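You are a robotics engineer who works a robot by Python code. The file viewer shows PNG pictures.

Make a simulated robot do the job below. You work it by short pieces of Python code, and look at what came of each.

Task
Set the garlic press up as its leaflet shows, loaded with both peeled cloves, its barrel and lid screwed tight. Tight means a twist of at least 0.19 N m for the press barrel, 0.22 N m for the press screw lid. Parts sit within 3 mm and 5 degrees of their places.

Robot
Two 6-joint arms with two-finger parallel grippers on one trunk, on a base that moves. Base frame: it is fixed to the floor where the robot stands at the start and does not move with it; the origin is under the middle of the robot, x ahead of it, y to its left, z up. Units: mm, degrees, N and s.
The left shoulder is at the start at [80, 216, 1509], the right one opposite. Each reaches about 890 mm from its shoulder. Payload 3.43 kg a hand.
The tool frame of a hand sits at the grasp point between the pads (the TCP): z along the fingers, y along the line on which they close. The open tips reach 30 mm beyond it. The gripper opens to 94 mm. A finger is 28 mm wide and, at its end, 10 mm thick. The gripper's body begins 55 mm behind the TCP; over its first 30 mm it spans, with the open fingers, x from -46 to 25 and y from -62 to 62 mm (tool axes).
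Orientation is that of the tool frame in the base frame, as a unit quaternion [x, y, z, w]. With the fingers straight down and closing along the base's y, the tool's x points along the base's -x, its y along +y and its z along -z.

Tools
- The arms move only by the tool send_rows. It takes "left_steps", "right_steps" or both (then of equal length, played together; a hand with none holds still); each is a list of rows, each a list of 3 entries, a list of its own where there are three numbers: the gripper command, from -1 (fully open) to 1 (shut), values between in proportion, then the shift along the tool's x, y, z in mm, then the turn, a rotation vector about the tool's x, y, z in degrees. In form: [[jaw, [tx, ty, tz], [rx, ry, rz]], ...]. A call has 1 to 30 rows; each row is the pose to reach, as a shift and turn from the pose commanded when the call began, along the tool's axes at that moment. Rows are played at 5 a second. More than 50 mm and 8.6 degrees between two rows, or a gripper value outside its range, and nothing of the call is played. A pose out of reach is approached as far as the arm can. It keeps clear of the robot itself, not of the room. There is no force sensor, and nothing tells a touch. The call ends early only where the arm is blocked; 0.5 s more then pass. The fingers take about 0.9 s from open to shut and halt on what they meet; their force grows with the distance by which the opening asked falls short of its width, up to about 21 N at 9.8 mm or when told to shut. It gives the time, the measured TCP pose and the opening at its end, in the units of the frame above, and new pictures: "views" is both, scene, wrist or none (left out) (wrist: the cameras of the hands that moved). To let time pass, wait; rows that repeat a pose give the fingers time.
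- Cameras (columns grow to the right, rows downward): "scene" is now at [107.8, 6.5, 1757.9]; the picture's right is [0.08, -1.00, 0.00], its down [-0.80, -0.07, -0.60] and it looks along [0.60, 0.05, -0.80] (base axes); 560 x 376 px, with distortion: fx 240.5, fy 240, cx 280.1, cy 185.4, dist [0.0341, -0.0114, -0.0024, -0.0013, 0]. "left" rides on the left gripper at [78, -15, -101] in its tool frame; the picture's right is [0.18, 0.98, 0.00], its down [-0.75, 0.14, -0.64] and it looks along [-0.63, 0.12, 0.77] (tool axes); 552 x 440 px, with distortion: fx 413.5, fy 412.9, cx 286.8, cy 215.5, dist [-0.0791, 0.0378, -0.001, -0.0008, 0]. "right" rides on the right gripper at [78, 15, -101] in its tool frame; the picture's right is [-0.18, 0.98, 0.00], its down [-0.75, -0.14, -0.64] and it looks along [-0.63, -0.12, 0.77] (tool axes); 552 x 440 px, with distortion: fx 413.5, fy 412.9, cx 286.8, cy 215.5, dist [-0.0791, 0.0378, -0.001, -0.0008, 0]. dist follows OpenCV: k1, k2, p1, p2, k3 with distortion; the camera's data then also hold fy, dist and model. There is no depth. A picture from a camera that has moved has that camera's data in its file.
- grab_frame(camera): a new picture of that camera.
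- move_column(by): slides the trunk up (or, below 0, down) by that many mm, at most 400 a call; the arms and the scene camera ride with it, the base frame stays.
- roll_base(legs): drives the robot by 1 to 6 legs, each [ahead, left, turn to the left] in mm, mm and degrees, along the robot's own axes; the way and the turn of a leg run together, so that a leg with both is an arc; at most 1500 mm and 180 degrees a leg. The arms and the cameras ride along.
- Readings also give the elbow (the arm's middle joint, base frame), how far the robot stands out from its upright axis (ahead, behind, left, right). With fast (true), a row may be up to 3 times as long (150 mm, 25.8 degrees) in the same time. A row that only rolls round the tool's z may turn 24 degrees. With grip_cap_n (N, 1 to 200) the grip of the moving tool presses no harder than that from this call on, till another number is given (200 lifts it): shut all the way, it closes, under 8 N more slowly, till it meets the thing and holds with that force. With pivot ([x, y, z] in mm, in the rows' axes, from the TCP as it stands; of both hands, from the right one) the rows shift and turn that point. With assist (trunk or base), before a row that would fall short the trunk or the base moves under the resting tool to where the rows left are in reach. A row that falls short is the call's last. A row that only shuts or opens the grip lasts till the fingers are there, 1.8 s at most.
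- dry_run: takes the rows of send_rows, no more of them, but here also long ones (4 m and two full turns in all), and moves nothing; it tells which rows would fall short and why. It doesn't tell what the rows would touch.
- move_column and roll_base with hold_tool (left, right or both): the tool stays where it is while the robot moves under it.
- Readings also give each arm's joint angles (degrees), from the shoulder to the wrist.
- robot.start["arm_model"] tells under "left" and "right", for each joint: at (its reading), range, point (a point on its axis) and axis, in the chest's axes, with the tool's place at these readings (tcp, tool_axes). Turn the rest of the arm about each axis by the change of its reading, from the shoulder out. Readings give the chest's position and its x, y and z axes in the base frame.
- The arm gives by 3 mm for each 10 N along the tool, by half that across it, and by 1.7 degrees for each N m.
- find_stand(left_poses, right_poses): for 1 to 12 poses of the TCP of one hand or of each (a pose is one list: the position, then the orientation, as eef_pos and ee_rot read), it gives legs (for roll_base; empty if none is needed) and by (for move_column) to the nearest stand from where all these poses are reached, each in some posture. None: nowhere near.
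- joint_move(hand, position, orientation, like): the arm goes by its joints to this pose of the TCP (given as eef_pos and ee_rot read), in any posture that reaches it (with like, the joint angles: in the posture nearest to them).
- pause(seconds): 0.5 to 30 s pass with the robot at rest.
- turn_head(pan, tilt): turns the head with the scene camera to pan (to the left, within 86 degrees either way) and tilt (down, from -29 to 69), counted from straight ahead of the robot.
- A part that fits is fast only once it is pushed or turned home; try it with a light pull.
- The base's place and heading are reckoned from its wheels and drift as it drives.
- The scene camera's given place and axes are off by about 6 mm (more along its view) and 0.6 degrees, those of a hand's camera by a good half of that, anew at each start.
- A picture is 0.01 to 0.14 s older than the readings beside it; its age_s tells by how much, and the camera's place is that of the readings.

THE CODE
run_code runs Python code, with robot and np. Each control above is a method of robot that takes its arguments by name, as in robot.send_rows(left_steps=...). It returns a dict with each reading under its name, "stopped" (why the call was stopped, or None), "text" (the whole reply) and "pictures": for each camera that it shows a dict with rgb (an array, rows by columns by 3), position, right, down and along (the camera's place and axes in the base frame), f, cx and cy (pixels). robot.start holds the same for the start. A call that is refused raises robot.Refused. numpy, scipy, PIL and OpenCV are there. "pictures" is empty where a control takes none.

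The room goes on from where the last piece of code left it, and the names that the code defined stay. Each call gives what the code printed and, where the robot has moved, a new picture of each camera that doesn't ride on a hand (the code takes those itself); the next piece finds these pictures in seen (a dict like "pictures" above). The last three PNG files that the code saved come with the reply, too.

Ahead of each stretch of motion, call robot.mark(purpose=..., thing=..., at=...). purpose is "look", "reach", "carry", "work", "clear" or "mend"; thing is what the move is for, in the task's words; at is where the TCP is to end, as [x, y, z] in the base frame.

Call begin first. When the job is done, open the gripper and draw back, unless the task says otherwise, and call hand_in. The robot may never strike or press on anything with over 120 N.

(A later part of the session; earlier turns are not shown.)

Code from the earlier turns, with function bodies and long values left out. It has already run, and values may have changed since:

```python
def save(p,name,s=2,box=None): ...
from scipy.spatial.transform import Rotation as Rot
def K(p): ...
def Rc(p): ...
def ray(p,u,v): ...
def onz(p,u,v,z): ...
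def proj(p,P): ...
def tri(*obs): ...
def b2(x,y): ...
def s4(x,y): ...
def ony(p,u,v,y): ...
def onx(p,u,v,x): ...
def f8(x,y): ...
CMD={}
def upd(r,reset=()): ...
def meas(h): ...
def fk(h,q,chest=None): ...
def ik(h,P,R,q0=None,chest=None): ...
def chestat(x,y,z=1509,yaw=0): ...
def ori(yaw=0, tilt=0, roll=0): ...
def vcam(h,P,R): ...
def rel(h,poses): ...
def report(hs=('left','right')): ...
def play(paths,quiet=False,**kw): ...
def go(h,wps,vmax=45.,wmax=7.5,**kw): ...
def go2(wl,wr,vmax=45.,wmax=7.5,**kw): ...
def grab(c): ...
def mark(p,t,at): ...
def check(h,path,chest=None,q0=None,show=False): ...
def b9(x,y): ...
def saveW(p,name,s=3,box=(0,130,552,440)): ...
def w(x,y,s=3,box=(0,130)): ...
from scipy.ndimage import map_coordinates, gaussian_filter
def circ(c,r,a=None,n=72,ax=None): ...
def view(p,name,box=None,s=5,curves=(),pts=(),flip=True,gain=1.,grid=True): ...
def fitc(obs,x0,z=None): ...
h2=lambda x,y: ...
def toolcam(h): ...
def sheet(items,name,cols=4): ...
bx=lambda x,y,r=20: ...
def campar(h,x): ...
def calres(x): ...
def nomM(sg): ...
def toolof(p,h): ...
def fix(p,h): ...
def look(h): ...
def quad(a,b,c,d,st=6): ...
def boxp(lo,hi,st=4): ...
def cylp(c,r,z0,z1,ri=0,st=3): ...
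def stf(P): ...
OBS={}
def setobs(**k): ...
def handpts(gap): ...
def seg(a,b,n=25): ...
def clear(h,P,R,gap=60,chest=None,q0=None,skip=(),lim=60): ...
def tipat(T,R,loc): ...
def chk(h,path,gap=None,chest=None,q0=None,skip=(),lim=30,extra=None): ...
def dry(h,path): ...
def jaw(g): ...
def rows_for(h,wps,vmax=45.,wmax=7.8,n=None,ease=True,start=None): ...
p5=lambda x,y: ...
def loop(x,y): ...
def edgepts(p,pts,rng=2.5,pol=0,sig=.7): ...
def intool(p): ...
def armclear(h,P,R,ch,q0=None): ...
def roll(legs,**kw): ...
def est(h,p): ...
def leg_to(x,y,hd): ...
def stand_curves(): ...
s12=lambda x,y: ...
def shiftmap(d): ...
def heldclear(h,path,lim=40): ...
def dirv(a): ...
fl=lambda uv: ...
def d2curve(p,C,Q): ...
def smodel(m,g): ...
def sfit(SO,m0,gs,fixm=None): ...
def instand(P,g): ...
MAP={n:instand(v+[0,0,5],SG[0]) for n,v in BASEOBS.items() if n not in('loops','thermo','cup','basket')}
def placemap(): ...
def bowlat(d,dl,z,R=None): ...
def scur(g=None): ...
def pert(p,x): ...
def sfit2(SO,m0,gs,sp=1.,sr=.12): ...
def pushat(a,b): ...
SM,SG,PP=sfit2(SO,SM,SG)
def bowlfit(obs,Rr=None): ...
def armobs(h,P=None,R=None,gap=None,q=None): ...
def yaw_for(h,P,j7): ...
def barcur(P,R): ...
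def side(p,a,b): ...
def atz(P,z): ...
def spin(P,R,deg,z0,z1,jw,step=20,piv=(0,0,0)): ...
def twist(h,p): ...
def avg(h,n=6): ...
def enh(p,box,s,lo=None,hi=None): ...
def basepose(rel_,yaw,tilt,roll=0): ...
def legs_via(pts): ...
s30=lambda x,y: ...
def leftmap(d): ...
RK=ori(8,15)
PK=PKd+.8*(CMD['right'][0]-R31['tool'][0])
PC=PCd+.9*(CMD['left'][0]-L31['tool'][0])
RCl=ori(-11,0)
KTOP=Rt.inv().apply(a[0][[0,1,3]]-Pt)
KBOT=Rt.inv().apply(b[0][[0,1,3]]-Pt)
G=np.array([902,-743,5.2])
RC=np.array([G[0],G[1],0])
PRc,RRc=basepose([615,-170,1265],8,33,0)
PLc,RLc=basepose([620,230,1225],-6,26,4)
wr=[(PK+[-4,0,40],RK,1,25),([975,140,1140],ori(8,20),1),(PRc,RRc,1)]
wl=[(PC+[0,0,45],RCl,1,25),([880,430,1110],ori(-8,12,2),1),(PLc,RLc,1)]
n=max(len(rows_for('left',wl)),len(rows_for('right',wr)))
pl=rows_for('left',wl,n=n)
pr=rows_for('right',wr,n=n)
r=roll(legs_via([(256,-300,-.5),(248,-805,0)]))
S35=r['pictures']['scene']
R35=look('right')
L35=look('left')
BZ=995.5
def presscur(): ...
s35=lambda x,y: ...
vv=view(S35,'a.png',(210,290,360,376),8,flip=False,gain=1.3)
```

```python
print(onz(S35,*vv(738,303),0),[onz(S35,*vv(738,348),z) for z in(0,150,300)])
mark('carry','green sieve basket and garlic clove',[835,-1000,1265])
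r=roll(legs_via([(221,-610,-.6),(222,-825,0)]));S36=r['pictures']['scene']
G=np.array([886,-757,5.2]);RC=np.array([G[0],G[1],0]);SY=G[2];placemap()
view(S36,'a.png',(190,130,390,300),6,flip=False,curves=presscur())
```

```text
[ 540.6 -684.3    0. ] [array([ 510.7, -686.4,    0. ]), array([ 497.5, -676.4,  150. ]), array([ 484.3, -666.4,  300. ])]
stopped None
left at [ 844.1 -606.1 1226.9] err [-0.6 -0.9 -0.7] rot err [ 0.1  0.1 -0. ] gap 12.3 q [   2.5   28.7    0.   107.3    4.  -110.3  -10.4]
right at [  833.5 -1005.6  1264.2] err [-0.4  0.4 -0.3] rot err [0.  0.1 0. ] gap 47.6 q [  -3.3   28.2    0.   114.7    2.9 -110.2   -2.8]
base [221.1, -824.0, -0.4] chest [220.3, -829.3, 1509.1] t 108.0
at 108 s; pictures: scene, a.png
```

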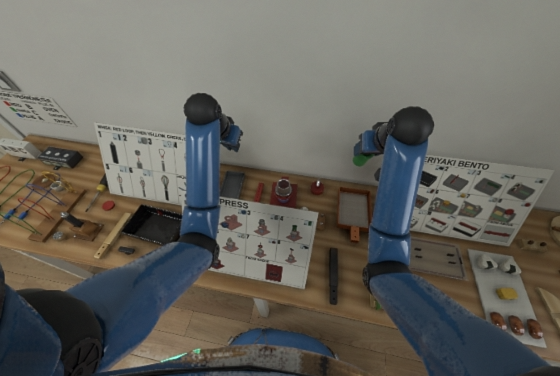

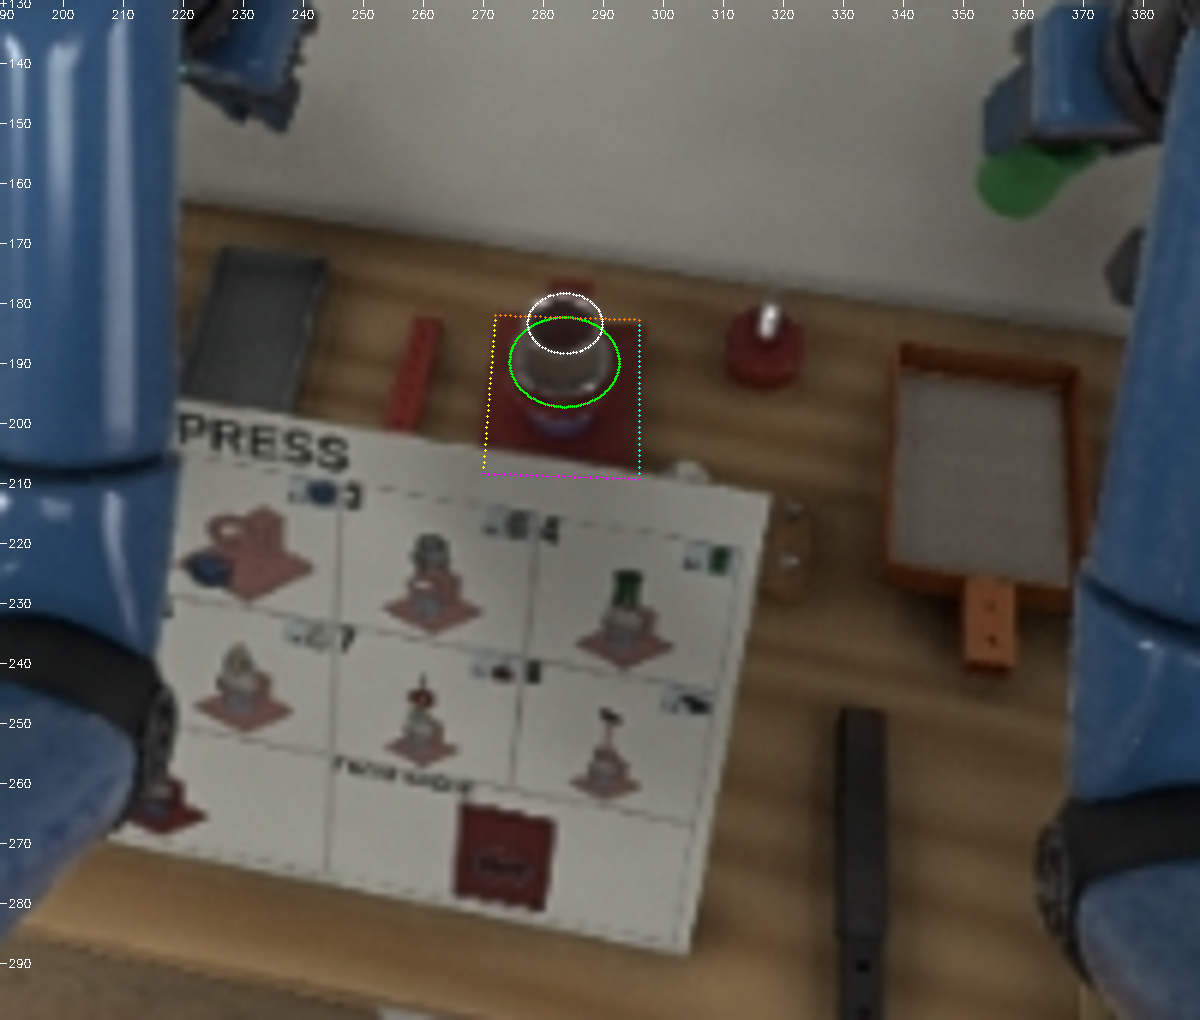

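```python
for n in('leaf','foot','whisk','wall','piston','lid','block','pan','bento','yellow'):
    MAP[n]=Rot.from_euler('z',2,degrees=True).apply(MAP[n])+[-2,1.5,0]
G=np.array([883,-762,5.2]);RC=np.array([G[0],G[1],0]);SY=G[2];placemap()
print('leaf TR seen',onz(S36,190+770.5/6-.5,130+493.5/6-.5,1143),'map',OBS['leaf'].data[np.argmax(OBS['leaf'].data[:,2]-OBS['leaf'].data[:,1])])
RK2=ori(65,15);PKh=tipat(RC+[0,0,BZ+12],RK2,KBOT);print(PKh,clear('right',PKh,RK2,48,lim=60));print(clear('right',tipat(RC+[0,0,BZ+8.5],RK2,KTOP),RK2,48,lim=60))
for P,R in[([880,-860,1150],ori(45,17)),([890,-850,1140],ori(45,16)),([900,-830,1130],ori(50,15))]:
    print(P,clear('right',P,R,48,lim=50),fl(proj(vcam('right',np.array(P,float),R),[RC+[0,0,BZ]])))
setobs(other=armobs('right',PKh,RK2,48))
for P,R in[([865,-640,1100],ori(-25,15)),([860,-630,1110],ori(-30,15)),([850,-635,1110],ori(-20,12))]:
    print(P,clear('left',P,R,13,lim=60),fl(proj(vcam('left',np.array(P,float),R),[RC+[0,0,BZ],RC+[0,0,BZ+40]])))
```

```text
leaf TR seen [ 688.1 -881.  1143. ] map [ 700.3 -890.3 1146. ]
[ 880.9 -767.  1094.4] (array([-22.6,  45.7,   0. ,  52.6,  10. , -87.3, -42.2]), 0.0, [])
(array([-22.6,  47.5,   0. ,  36.4,  10.4, -73.2, -44.8]), 0.0, [(0, 'fing-barrel'), (39, 'fing-ring'), (43, 'fing-col'), (51, 'fore-leaf'), (52, 'elb-leaf')])
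[880, -860, 1150] (array([-15.1,  38.2,   0. ,  76.4,   8.4, -99.8, -27.7]), 0.0, []) [[159.0, 385.0]]
[890, -850, 1140] (array([-16. ,  40.4,   0. ,  70.7,   7.7, -97.1, -27.4]), 0.0, []) [[155.0, 390.0]]
[900, -830, 1130] (array([-17.4,  43.9,   0. ,  62.5,   8. , -93.7, -31.5]), 0.0, []) [[168.0, 397.0]]
[865, -640, 1100] (array([ -0.2,  29. ,   0. ,  83.4,   6.4, -98.7, -22.8]), 0.0, [(26, 'body-other'), (38, 'cam-leaf'), (57, 'fore-leaf'), (59, 'neck-other')]) [[458.0, 338.0], [484.0, 287.0]]
[860, -630, 1110] (array([   1.4,   29.1,    0. ,   85.2,    8. , -101.3,  -28.7]), 0.0, [(34, 'body-other'), (41, 'cam-leaf')]) [[447.0, 326.0], [469.0, 277.0]]
[850, -635, 1110] (array([  -0.5,   28.5,    0. ,   86.6,    4.2, -103.7,  -17.8]), 0.0, [(29, 'body-other'), (37, 'cam-leaf')]) [[460.0, 330.0], [485.0, 283.0]]
at 108 s; pictures: none, as the robot has not moved
```

```python
PLw=np.array([872,-618,1118.]);RLw=ori(-28,15);P1=np.array([882,-872,1150.]);R1_=ori(42,17)
wl=[(PLw,RLw,1)];wr=[([865,-930,1215],ori(25,24),1),(P1,R1_,1)]
n=max(len(rows_for('left',wl)),len(rows_for('right',wr)));pl=rows_for('left',wl,n=n);pr=rows_for('right',wr,n=n)
chk('left',pl,gap=13,lim=60);OBS.pop('other');chk('right',pr,gap=48,lim=60);heldclear('right',pr,60)
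if dry('left',pl) and dry('right',pr):
    mark('carry','green sieve basket',tipat(RC+[0,0,BZ+8.5],RK2,KTOP));play({'left':pl,'right':pr});L37=look('left');R37=look('right')
    pk=sheet([(R37,(60,310,230,440),6,presscur()),(L37,(370,260,530,410),6,presscur())],'a.png',2)
```

```text
left 6 rows; ik 0 qmin [   2.5   28.7    0.    83.     4.7 -109.1  -27.9] qmax [   2.8   31.3    0.   104.9    7.8 -101.1  -12.2] [(52, 'body-other'), (54, 'cam-leaf'), (60, 'elb-leaf')]
right 6 rows; ik 0 qmin [ -14.1   29.2    0.    77.2    3.6 -109.5  -25.8] qmax [ -4.9  37.8   0.  111.1   7.9 -99.9  -4.5] []
held {}
every row is in reach
every row is in reach
left at [ 870.9 -615.7 1114.9] err [-1.1  2.3 -3.1] rot err [-0.1 -0.  -0. ] gap 12.3 q [   2.3   30.8    0.    83.4    7.6 -100.9  -27.6]
right at [ 883.6 -869.2 1149.9] err [ 1.6  2.8 -0.1] rot err [-0.3 -0.1 -0.1] gap 47.6 q [ -14.    37.7    0.    77.6    7.8 -100.   -25.9]
base [221.1, -823.6, -0.4] chest [220.3, -824.2, 1508.3] t 109.7
at 110 s; pictures: scene
```

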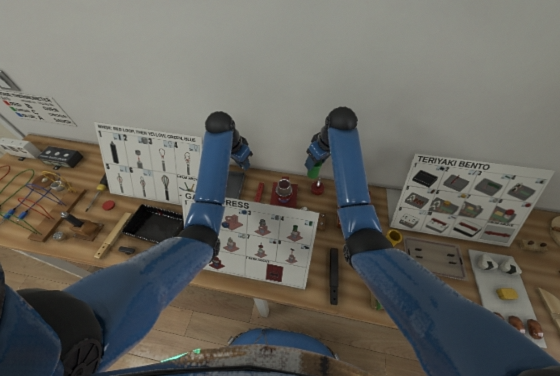

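View /workdir/runs/start0/a.png

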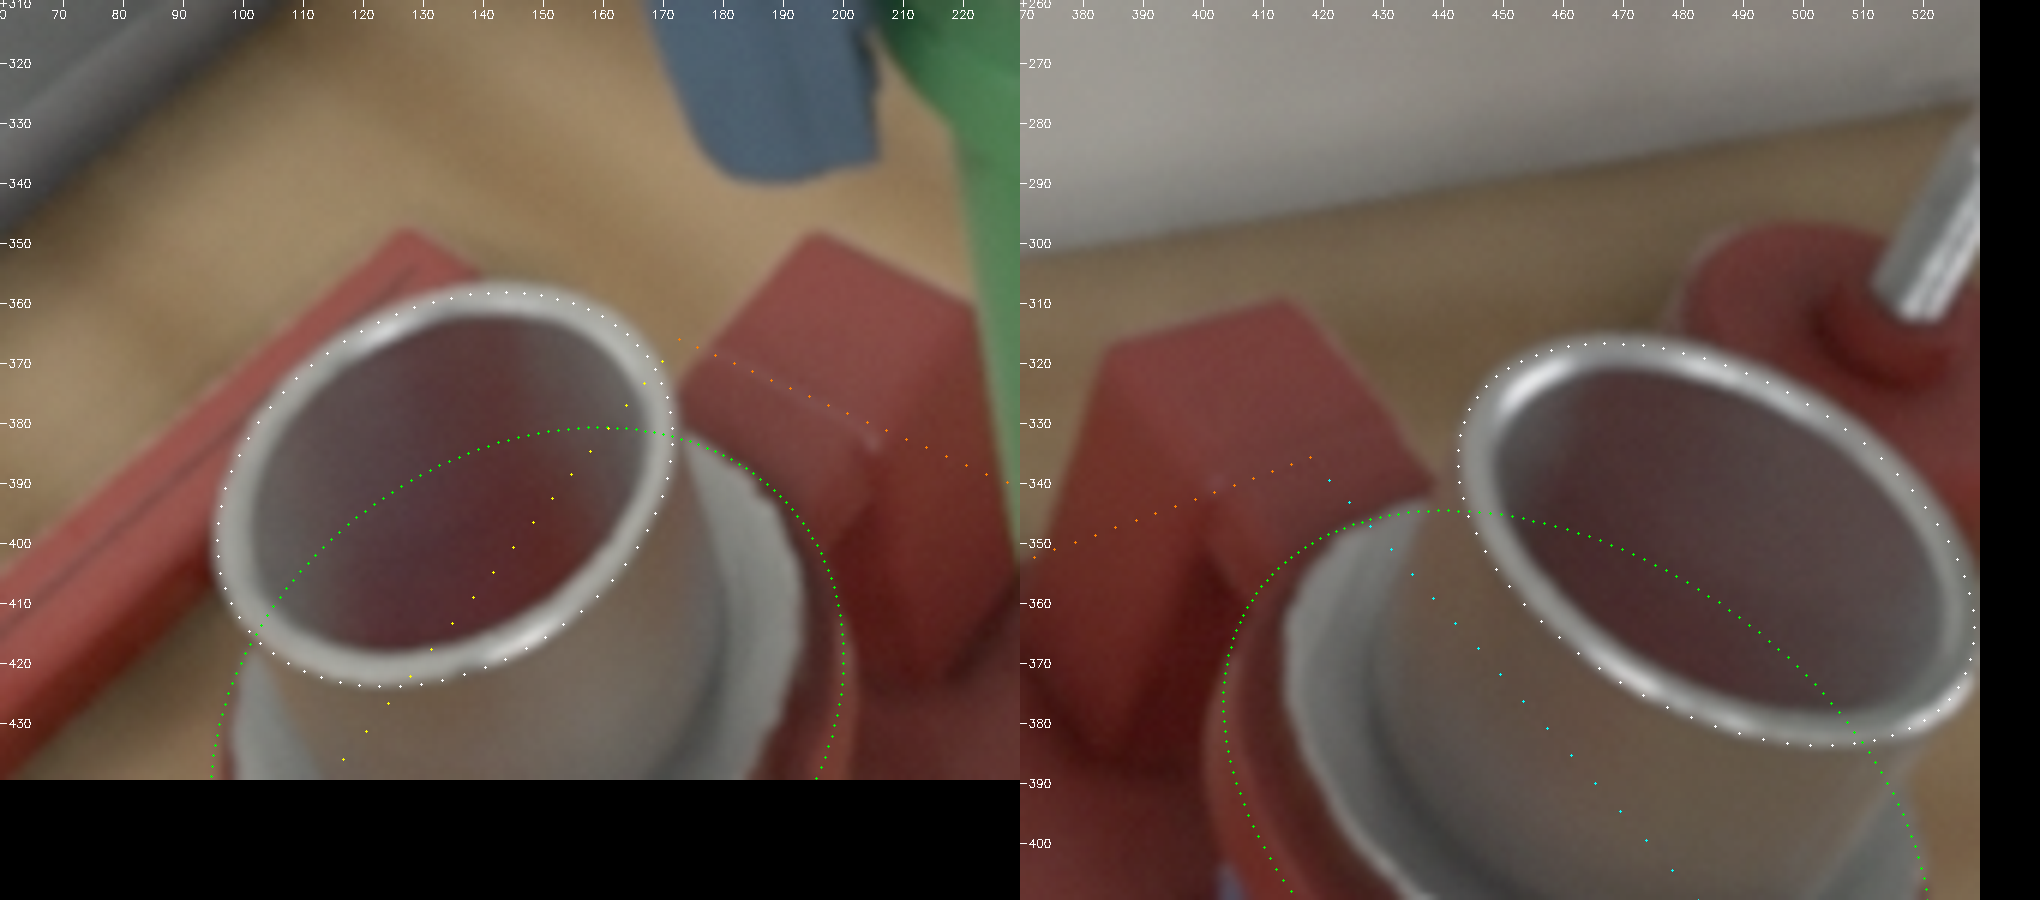

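```python
def snap(p,C,rng=3.,pol=None,keep=None):
    """edge points near a projected closed curve (strongest colour edge along the normal); pol=-1: brighter inside"""
    uv=proj(p,C);im=gaussian_filter(p['rgb'].astype(float),(.6,.6,0));c=uv.mean(0);out=[]
    for i,q in enumerate(uv):
        if keep is not None and not keep(np.array([551,439])-q): continue
        t_=uv[(i+1)%len(uv)]-uv[i-1];n=np.array([t_[1],-t_[0]]);n/=np.linalg.norm(n);n*=np.sign(n@(q-c))
        t=np.arange(-rng,rng+.01,.1);xy=q+t[:,None]*n
        if xy.min()<1 or xy[:,0].max()>550 or xy[:,1].max()>438: continue
        v=np.array([map_coordinates(im[...,k],[xy[:,1],xy[:,0]],order=3,prefilter=False) for k in range(3)]);d=np.gradient(v,axis=1)
        g=np.linalg.norm(d,axis=0) if pol is None else pol*d.sum(0)
        k=g.argmax()
        if 0<k<len(t)-1: out.append(xy[k])
    return out
eR=snap(R37,circ(RC+[0,0,BZ],24.7,n=48),2.5,-1);eL=snap(L37,circ(RC+[0,0,BZ],24.7,n=48),2.5,-1)
print(len(eR),len(eL),fitc([(R37,eR),(L37,eL)],[883,-762,24.5,995]))
for z in(994,996,998):print(fitc([(R37,eR)],[883,-762,24.5,z],z),fitc([(L37,eL)],[883,-762,24.5,z],z))
```

```text
48 46 (array([ 882.9, -762.1,   24.8,  996.3]), 0.49)
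(array([ 884.1, -760.4,   25.1,  994. ]), 0.18) (array([ 883.8, -764.3,   25.1,  994. ]), 0.59)
(array([ 883.4, -761.8,   24.9,  996. ]), 0.17) (array([ 882.7, -762.5,   24.8,  996. ]), 0.58)
(array([ 882.6, -763.3,   24.6,  998. ]), 0.17) (array([ 881.6, -760.6,   24.6,  998. ]), 0.57)
at 110 s; pictures: none, as the robot has not moved
```

```python
G[:2]=[883.2,-762.1];RC=np.array([G[0],G[1],0]);BZ=996.3;placemap()
offR=(R37['tool'][0]+meas('right')[0])/2-CMD['right'][0];print(offR)
PKh=tipat(RC+[0,0,BZ+10],RK2,KBOT)-offR
path=rows_for('right',[(PKh+[0,-28,32],ori(59,15),1,30),(PKh,RK2,1,14)]);setobs(other=armobs('left'));chk('right',path,gap=48,lim=60);heldclear('right',path)
play({'right':path});L38=avg('left',3);R38=look('right');Pt,Rt=R38['tool'];print(Pt,'foot',Pt+Rt.apply(KBOT),'axis',Rt.apply(KTOP-KBOT))
v38=view(L38,'a.png',(400,200,552,400),7,gain=1.3,curves=[circ(RC+[0,0,BZ],24.8),circ(Pt+Rt.apply(KBOT),20.8)])
v38r=view(R38,'b.png',(190,330,360,440),6,gain=1.3,curves=[circ(RC+[0,0,BZ],24.8),circ(Pt+Rt.apply(KBOT),20.8)])
```

```text
[ 2.4  2.1 -0.2]
right 7 rows; ik 0 qmin [-22.   38.5   0.   54.7   8.4 -99.2 -42.5] qmax [-15.3  44.6   0.   75.3  10.2 -88.3 -27.9] [(54, 'body-other')]
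held {'barrel': 11}
right at [ 879.1 -768.  1094.1] err [0.4 1.3 0.6] rot err [-0.3  0.1 -0.3] gap 47.6 q [-22.3  44.6   0.   54.9   9.8 -88.6 -41.9]
base [221.1, -823.6, -0.4] chest [220.2, -824.7, 1508.3] t 112.3
[ 879.5 -768.8 1093.8] foot [ 881.4 -764.2 1006.8] axis [ 0.7  0.3 67. ]
at 112 s; pictures: scene, a.png, b.png
```

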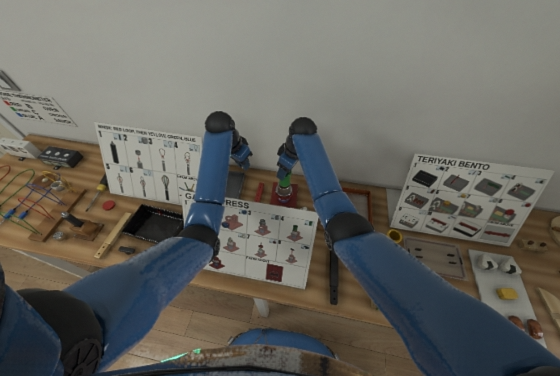

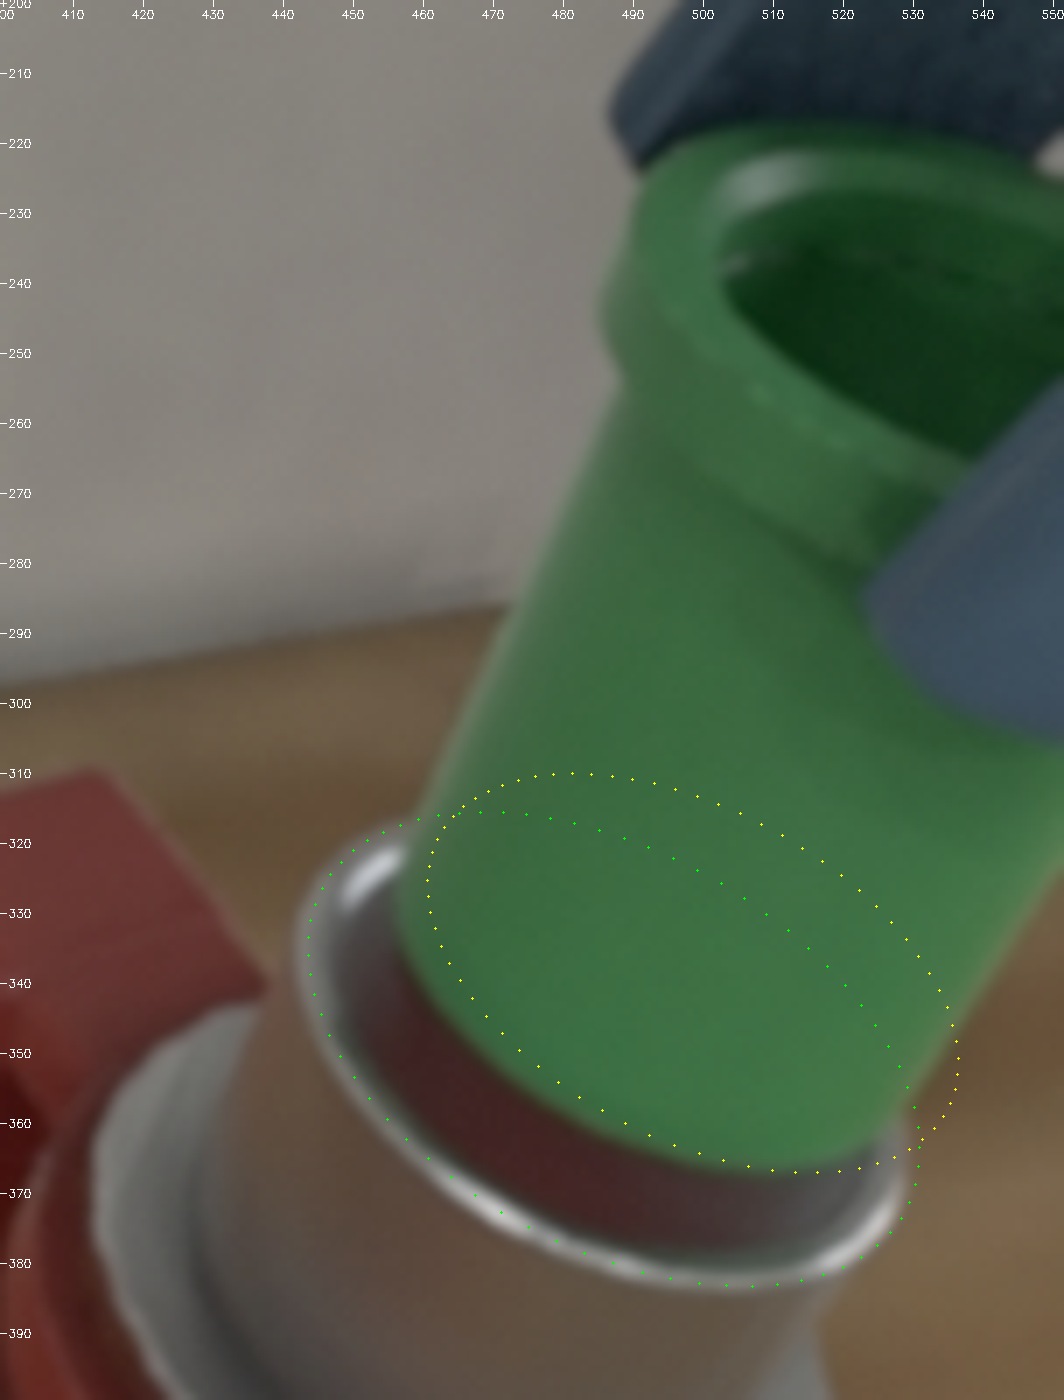

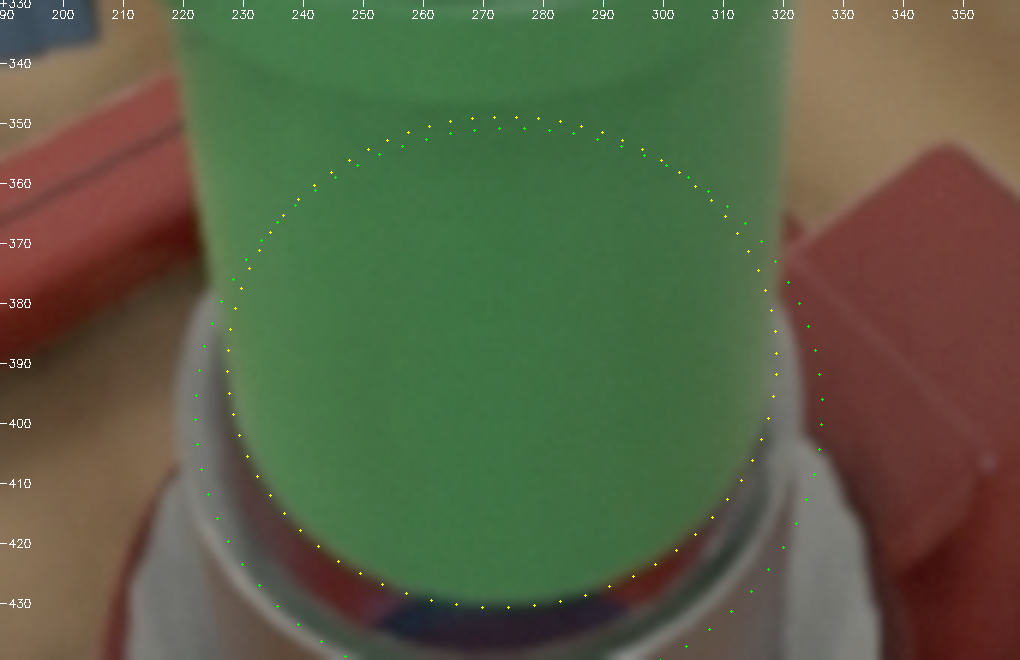

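```python
def lat(p,ptsA,zA,ptsB,zB,c0):
    a=fitc([(p,ptsA)],[c0[0],c0[1],22,zA],zA);b=fitc([(p,ptsB)],[c0[0],c0[1],24,zB],zB)
    v=b[0][:2]-p['position'][:2];v/=np.linalg.norm(v);n=np.array([-v[1],v[0]]);d=b[0][:2]-a[0][:2]
    print('held',a,'target',b,'d',d,'n',np.round(n,2).tolist(),'lat',round(d@n,2));return n,d@n,d
footL=[v38(*q) for q in[(396,900),(410,965),(460,1030),(550,1100),(660,1152),(780,1176),(860,1160),(895,1120)]]
mouthL=[v38(*q) for q in[(400,818),(330,858),(296,940),(310,1030),(370,1125),(470,1210),(600,1270),(740,1292),(850,1270),(905,1200)]]
footR=[v38r(*q) for q in[(228,390),(250,470),(310,545),(400,592),(500,606),(600,588),(690,540),(750,460),(770,380)]]
mouthR=[v38r(*q) for q in[(210,290),(182,345),(173,420),(190,505),(240,585),(320,652),(660,655),(740,585),(790,490),(803,400),(790,320)]]
n1,l1,d1=lat(L38,footL,1006.5,mouthL,BZ,RC);n2,l2,d2=lat(R38,footR,1006.8,mouthR,BZ,RC)
dd=np.linalg.lstsq(np.array([n1,n2,[.3,0],[0,.3]]),np.r_[l1,l2,.3*(d1+d2)/2],rcond=None)[0];print(dd)
```

```text
held (array([ 882.3, -761.3,   20.6, 1006.5]), 0.28) target (array([ 883.2, -760.9,   25.2,  996.3]), 0.19) d [0.9 0.4] n [0.86, 0.51] lat 0.97
held (array([ 881.2, -764.2,   20.7, 1006.8]), 0.12) target (array([ 882. , -761.2,   24.9,  996.3]), 0.17) d [0.9 3. ] n [-0.84, 0.54] lat 0.9
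[0.1 1.8]
at 112 s; pictures: none, as the robot has not moved
```

```python
PKi=CMD['right'][0]+[.15,1.8,0]
path=rows_for('right',[(PKi-[0,0,5],RK2,1,4),(PKi-[0,0,16],RK2,1,4),(PKi-[0,0,34],RK2,1,8)],ease=False)
play({'right':path});L39=look('left');R39=look('right');print(R39['tool'][0]-CMD['right'][0])
pk=sheet([(L39,(400,230,552,400),5),(R39,(180,220,360,440),4)],'a.png',2)
```

```text
right at [ 879.4 -766.4 1058.9] err [ 0.5  1.1 -0.6] rot err [-0.4  0.2  0.1] gap 47.6 q [-22.5  45.2   0.   47.4  10.  -82.  -43.5]
base [221.1, -823.6, -0.4] chest [220.1, -824.6, 1508.3] t 114.1
[ 1.1 -0.  -1.7]
at 114 s; pictures: scene, a.png
```

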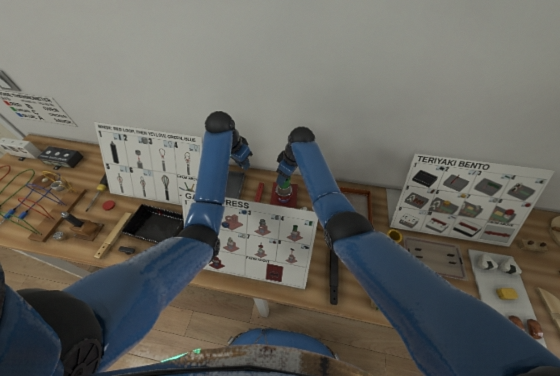

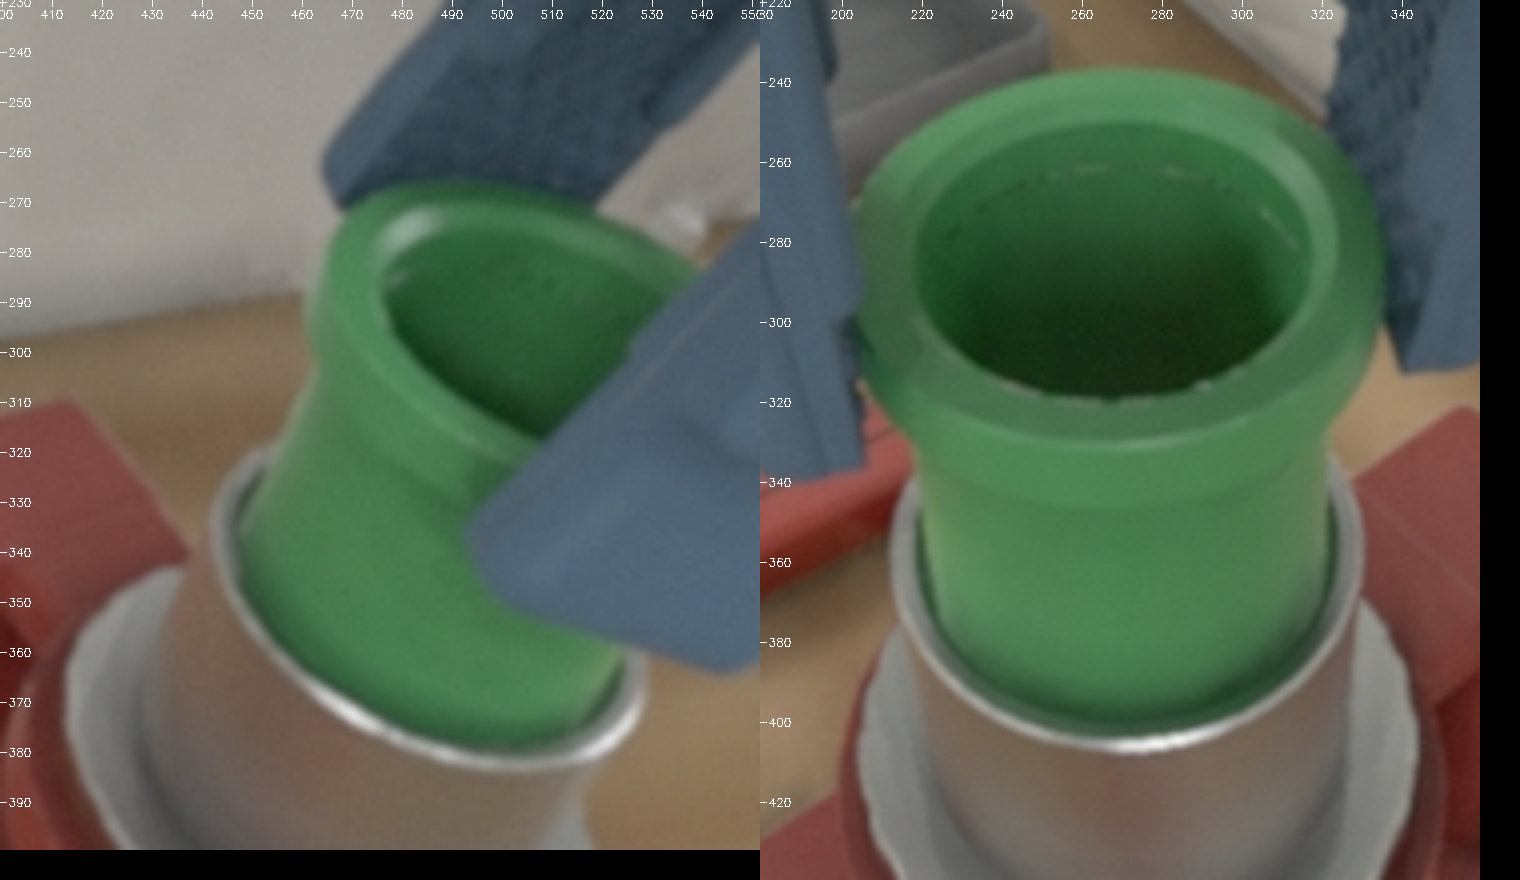

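```python
PKs=PKi-[0,0,67.5]
path=rows_for('right',[(PKs+[0,0,6],RK2,1,10),(PKs,RK2,1,4)],ease=False)
play({'right':path});L40=look('left');R40=look('right');print(R40['tool'][0]-CMD['right'][0])
pk=sheet([(L40,(400,260,552,430),5),(R40,(180,220,360,440),4)],'a.png',2)
```

```text
right at [ 878.7 -765.5 1028.5] err [-0.2  2.   2.5] rot err [-0.3  0.1  0.3] gap 47.6 q [-22.4  46.9   0.   38.8  10.4 -75.2 -44.8]
base [221.0, -823.6, -0.4] chest [218.8, -824.8, 1509.0] t 115.4
[0.3 0.9 3.4]
at 115 s; pictures: scene, a.png
```

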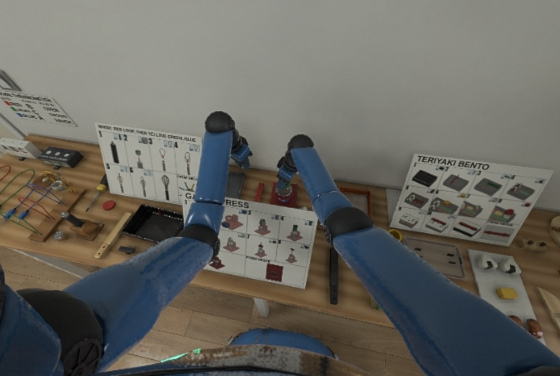

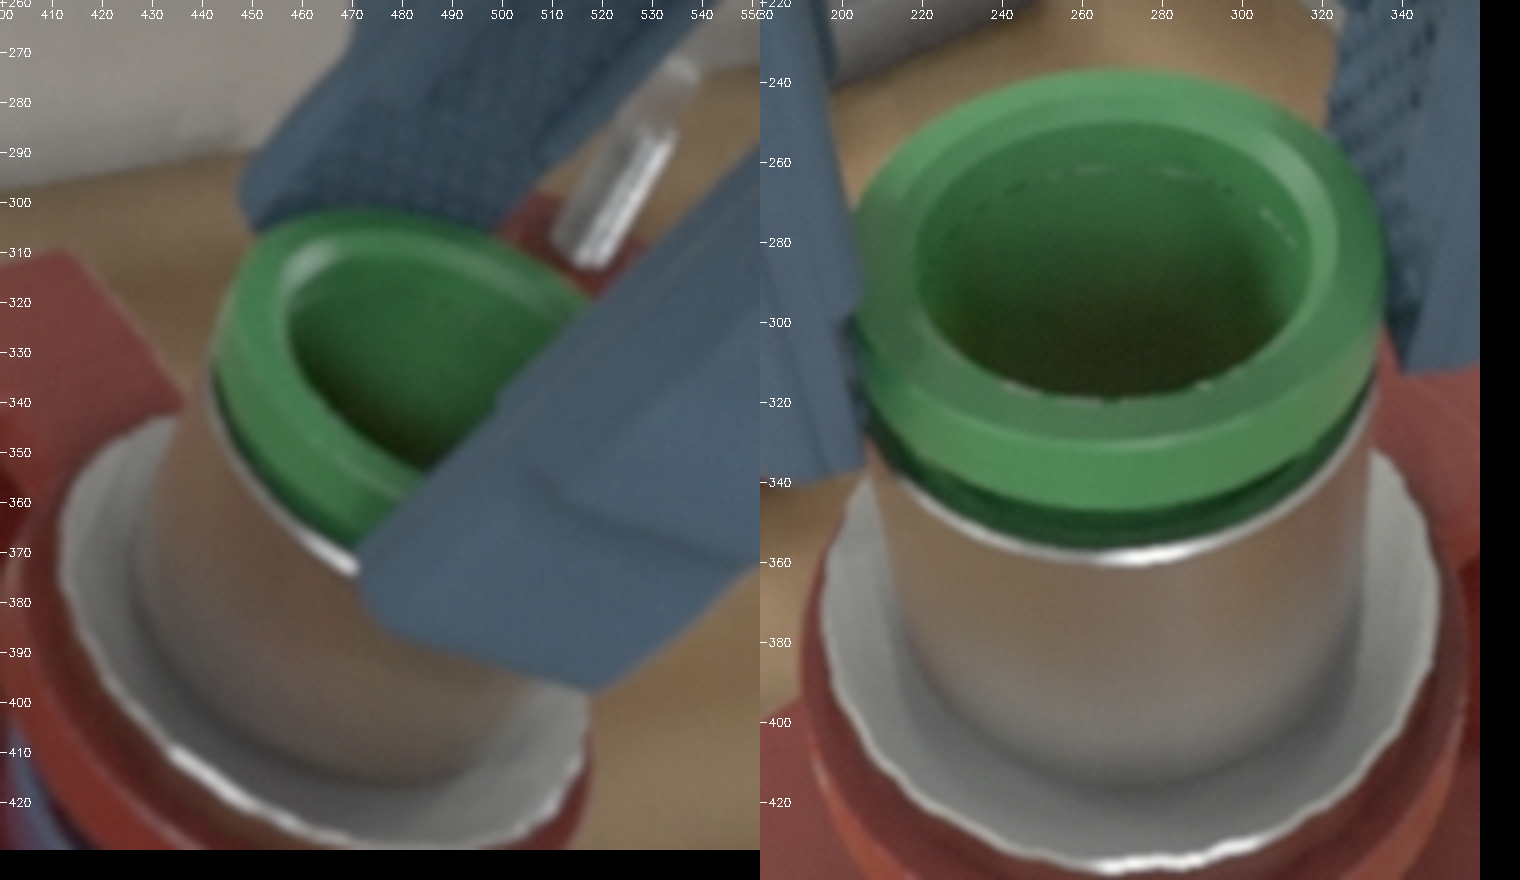

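```python
MAP['basket']=cylp([0,0],24.4,996,1004.5,18);placemap()
P=CMD['right'][0]+[0,0,2]
PRw=np.array([868,-905,1125.]);RRw=ori(45,17)
path=[(P,RK2,jaw(62))]*2+[(p,r_,jaw(62)) for p,r_,j in rows_for('right',[(P-RK2.apply([0,0,32]),RK2,0,20),(PRw,RRw,0)],start=(P,RK2))]
setobs(other=armobs('left'));chk('right',path,lim=60)
mark('clear','green sieve basket',PRw);play({'right':path});L41=avg('left',3);R41=look('right')
pk=sheet([(L41,(400,260,552,430),6,[circ(RC+[0,0,BZ+8],24.4)]),(R41,(40,270,200,440),6,[circ(RC+[0,0,BZ+8],24.4)])],'a.png',2)
```

```text
right 9 rows; ik 0 qmin [-22.2  33.4   0.   38.9   9.4 -99.5 -44.9] qmax [-10.3  46.6   0.   80.2  10.6 -74.8 -32.2] [(5, 'fing-barrel'), (5, 'fing-basket'), (43, 'fing-ring'), (47, 'fing-col'), (51, 'elb-leaf'), (51, 'fore-leaf')]
right at [ 869.2 -903.7 1125.6] err [1.2 1.3 0.6] rot err [-0.1 -0.1  0.2] gap 62.6 q [-10.5  33.4   0.   80.7   9.6 -99.9 -32.1]
base [221.1, -823.6, -0.3] chest [221.5, -824.2, 1508.8] t 117.8
at 118 s; pictures: scene, a.png
```

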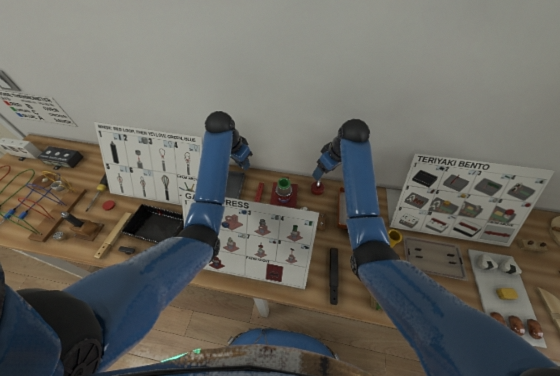

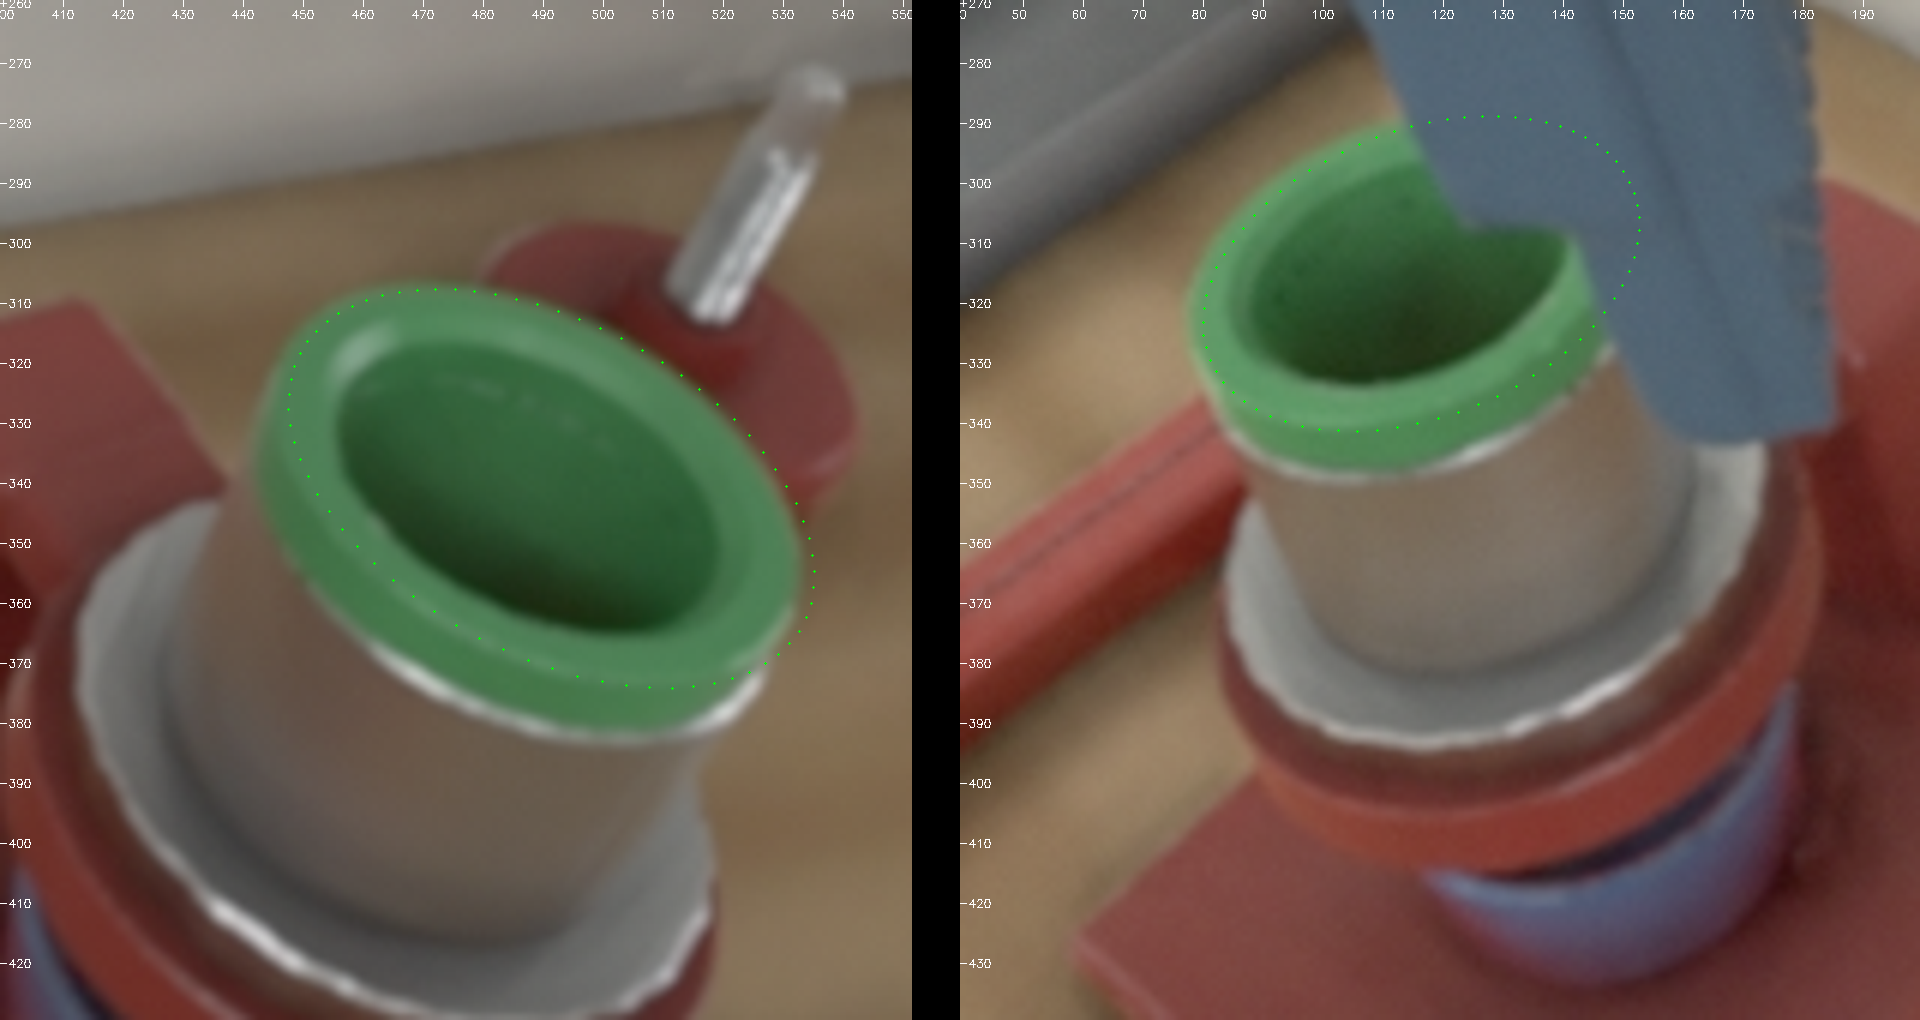

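```python
offL=(L41['tool'][0]+meas('left')[0])/2-CMD['left'][0];print(offL)
RD1=ori(-14,0);KZ=BZ+8.2
PD=RC+dirv(76)*3.5+[0,0,KZ+33.5]-offL
setobs(other=armobs('right'))
path=rows_for('left',[(PD+[-3,35,45],ori(-18,4),1,35),(PD,RD1,1,14)]);chk('left',path,gap=13,lim=60)
if dry('left',path):
    mark('carry','garlic clove',PD);play({'left':path});L42=look('left');R42=look('right');print(L42['tool'][0])
    pk=sheet([(L42,(180,210,350,370),5,[circ(RC+[0,0,KZ],24.4)]),(R42,(40,230,200,390),5,[circ(RC+[0,0,KZ],24.4)])],'a.png',2)
```

```text
[-0.1  3.5 -3. ]
left 9 rows; ik 0 qmin [ -14.5   32.     0.    45.    -0.  -101.2  -23.7] qmax [ -0.8  45.4   0.   81.3   5.9 -90.4   0.7] [(6, 'fing-basket'), (15, 'fing-barrel'), (46, 'body-other'), (48, 'elb-leaf'), (49, 'neck-other'), (56, 'cam-leaf'), (57, 'fore-leaf'), (57, 'fore-other'), (59, 'fing-ring')]
every row is in reach
left at [ 883.1 -761.7 1039.6] err [-1.   0.5 -1.4] rot err [-0.1  0.2 -0. ] gap 12.3 q [-14.3  45.1   0.   45.6   0.2 -90.8   0.5]
base [221.1, -823.6, -0.4] chest [221.5, -824.7, 1508.8] t 120.5
[ 884.1 -760.8 1040.3]
at 121 s; pictures: scene, a.png
```

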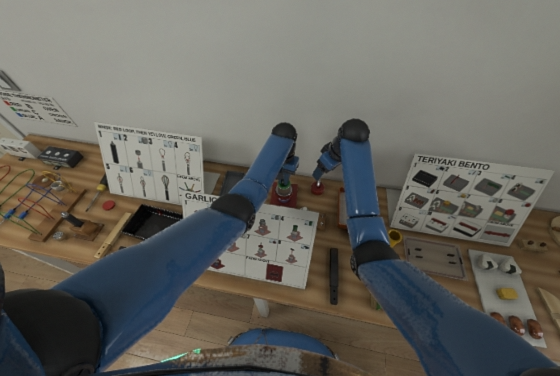

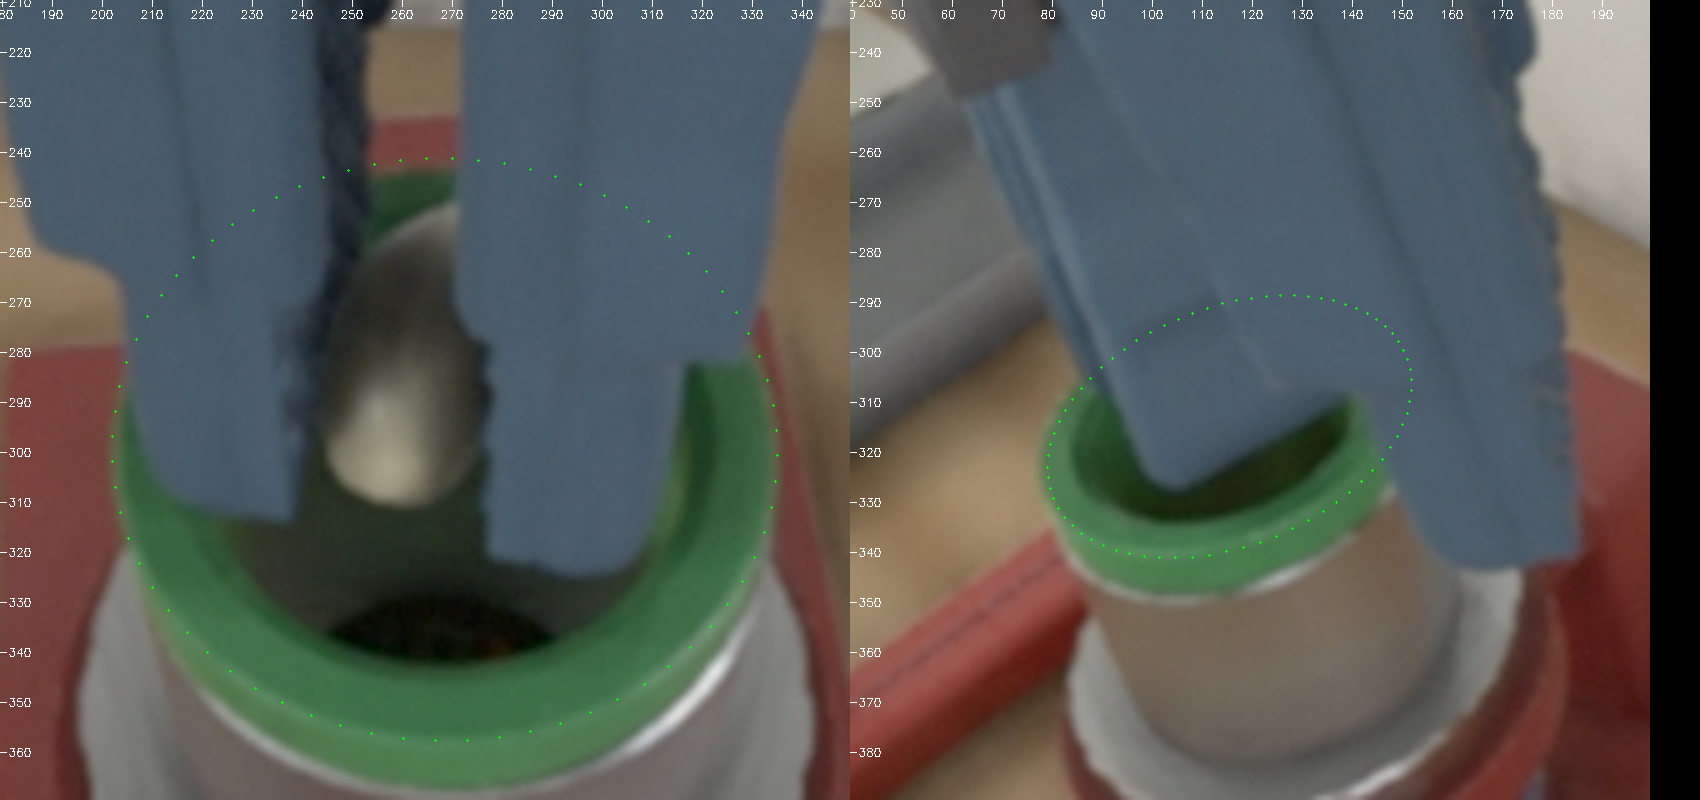

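```python
P=CMD['left'][0]+[0,1.5,-2.5]
path=[(P,RD1,1.),(P,RD1,1.),(P,RD1,jaw(26)),(P,RD1,jaw(26))]
play({'left':path})
Pu=RC+dirv(-14)*22+dirv(76)*3+[0,0,1100]
path=rows_for('left',[(P+[2,0,25],RD1,jaw(36),20),(Pu,RD1,jaw(44))]);chk('left',path,lim=50)
mark('clear','garlic clove',Pu);play({'left':path});L43=avg('left',6)
view(L43,'a.png',(190,310,350,440),8,gain=2.2,curves=[circ(RC+[0,0,KZ],18),circ(RC+[0,0,KZ-64],18)])
```

```text
left at [ 882.5 -759.2 1037.2] err [-1.6  1.5 -1.3] rot err [-0.1  0.2 -0. ] gap 26.5 q [-14.   45.1   0.   45.1   0.2 -90.4   0.2]
base [221.1, -823.6, -0.4] chest [221.2, -824.8, 1508.9] t 121.6
left 4 rows; ik 0 qmin [-14.3  45.3   0.   45.6   0.  -96.2   0.4] qmax [-14.1  50.5   0.   48.3   0.  -90.9   0.5] [(9, 'fing-basket'), (17, 'fing-barrel'), (42, 'body-other'), (49, 'elb-leaf')]
left at [ 905.2 -761.9 1099.9] err [-0.1  2.6 -0.1] rot err [-0.1  0.2 -0. ] gap 44.6 q [-13.9  50.1   0.   46.7   0.2 -96.9   0.1]
base [221.1, -823.6, -0.4] chest [221.5, -825.0, 1508.9] t 122.9
at 123 s; pictures: scene, a.png
```

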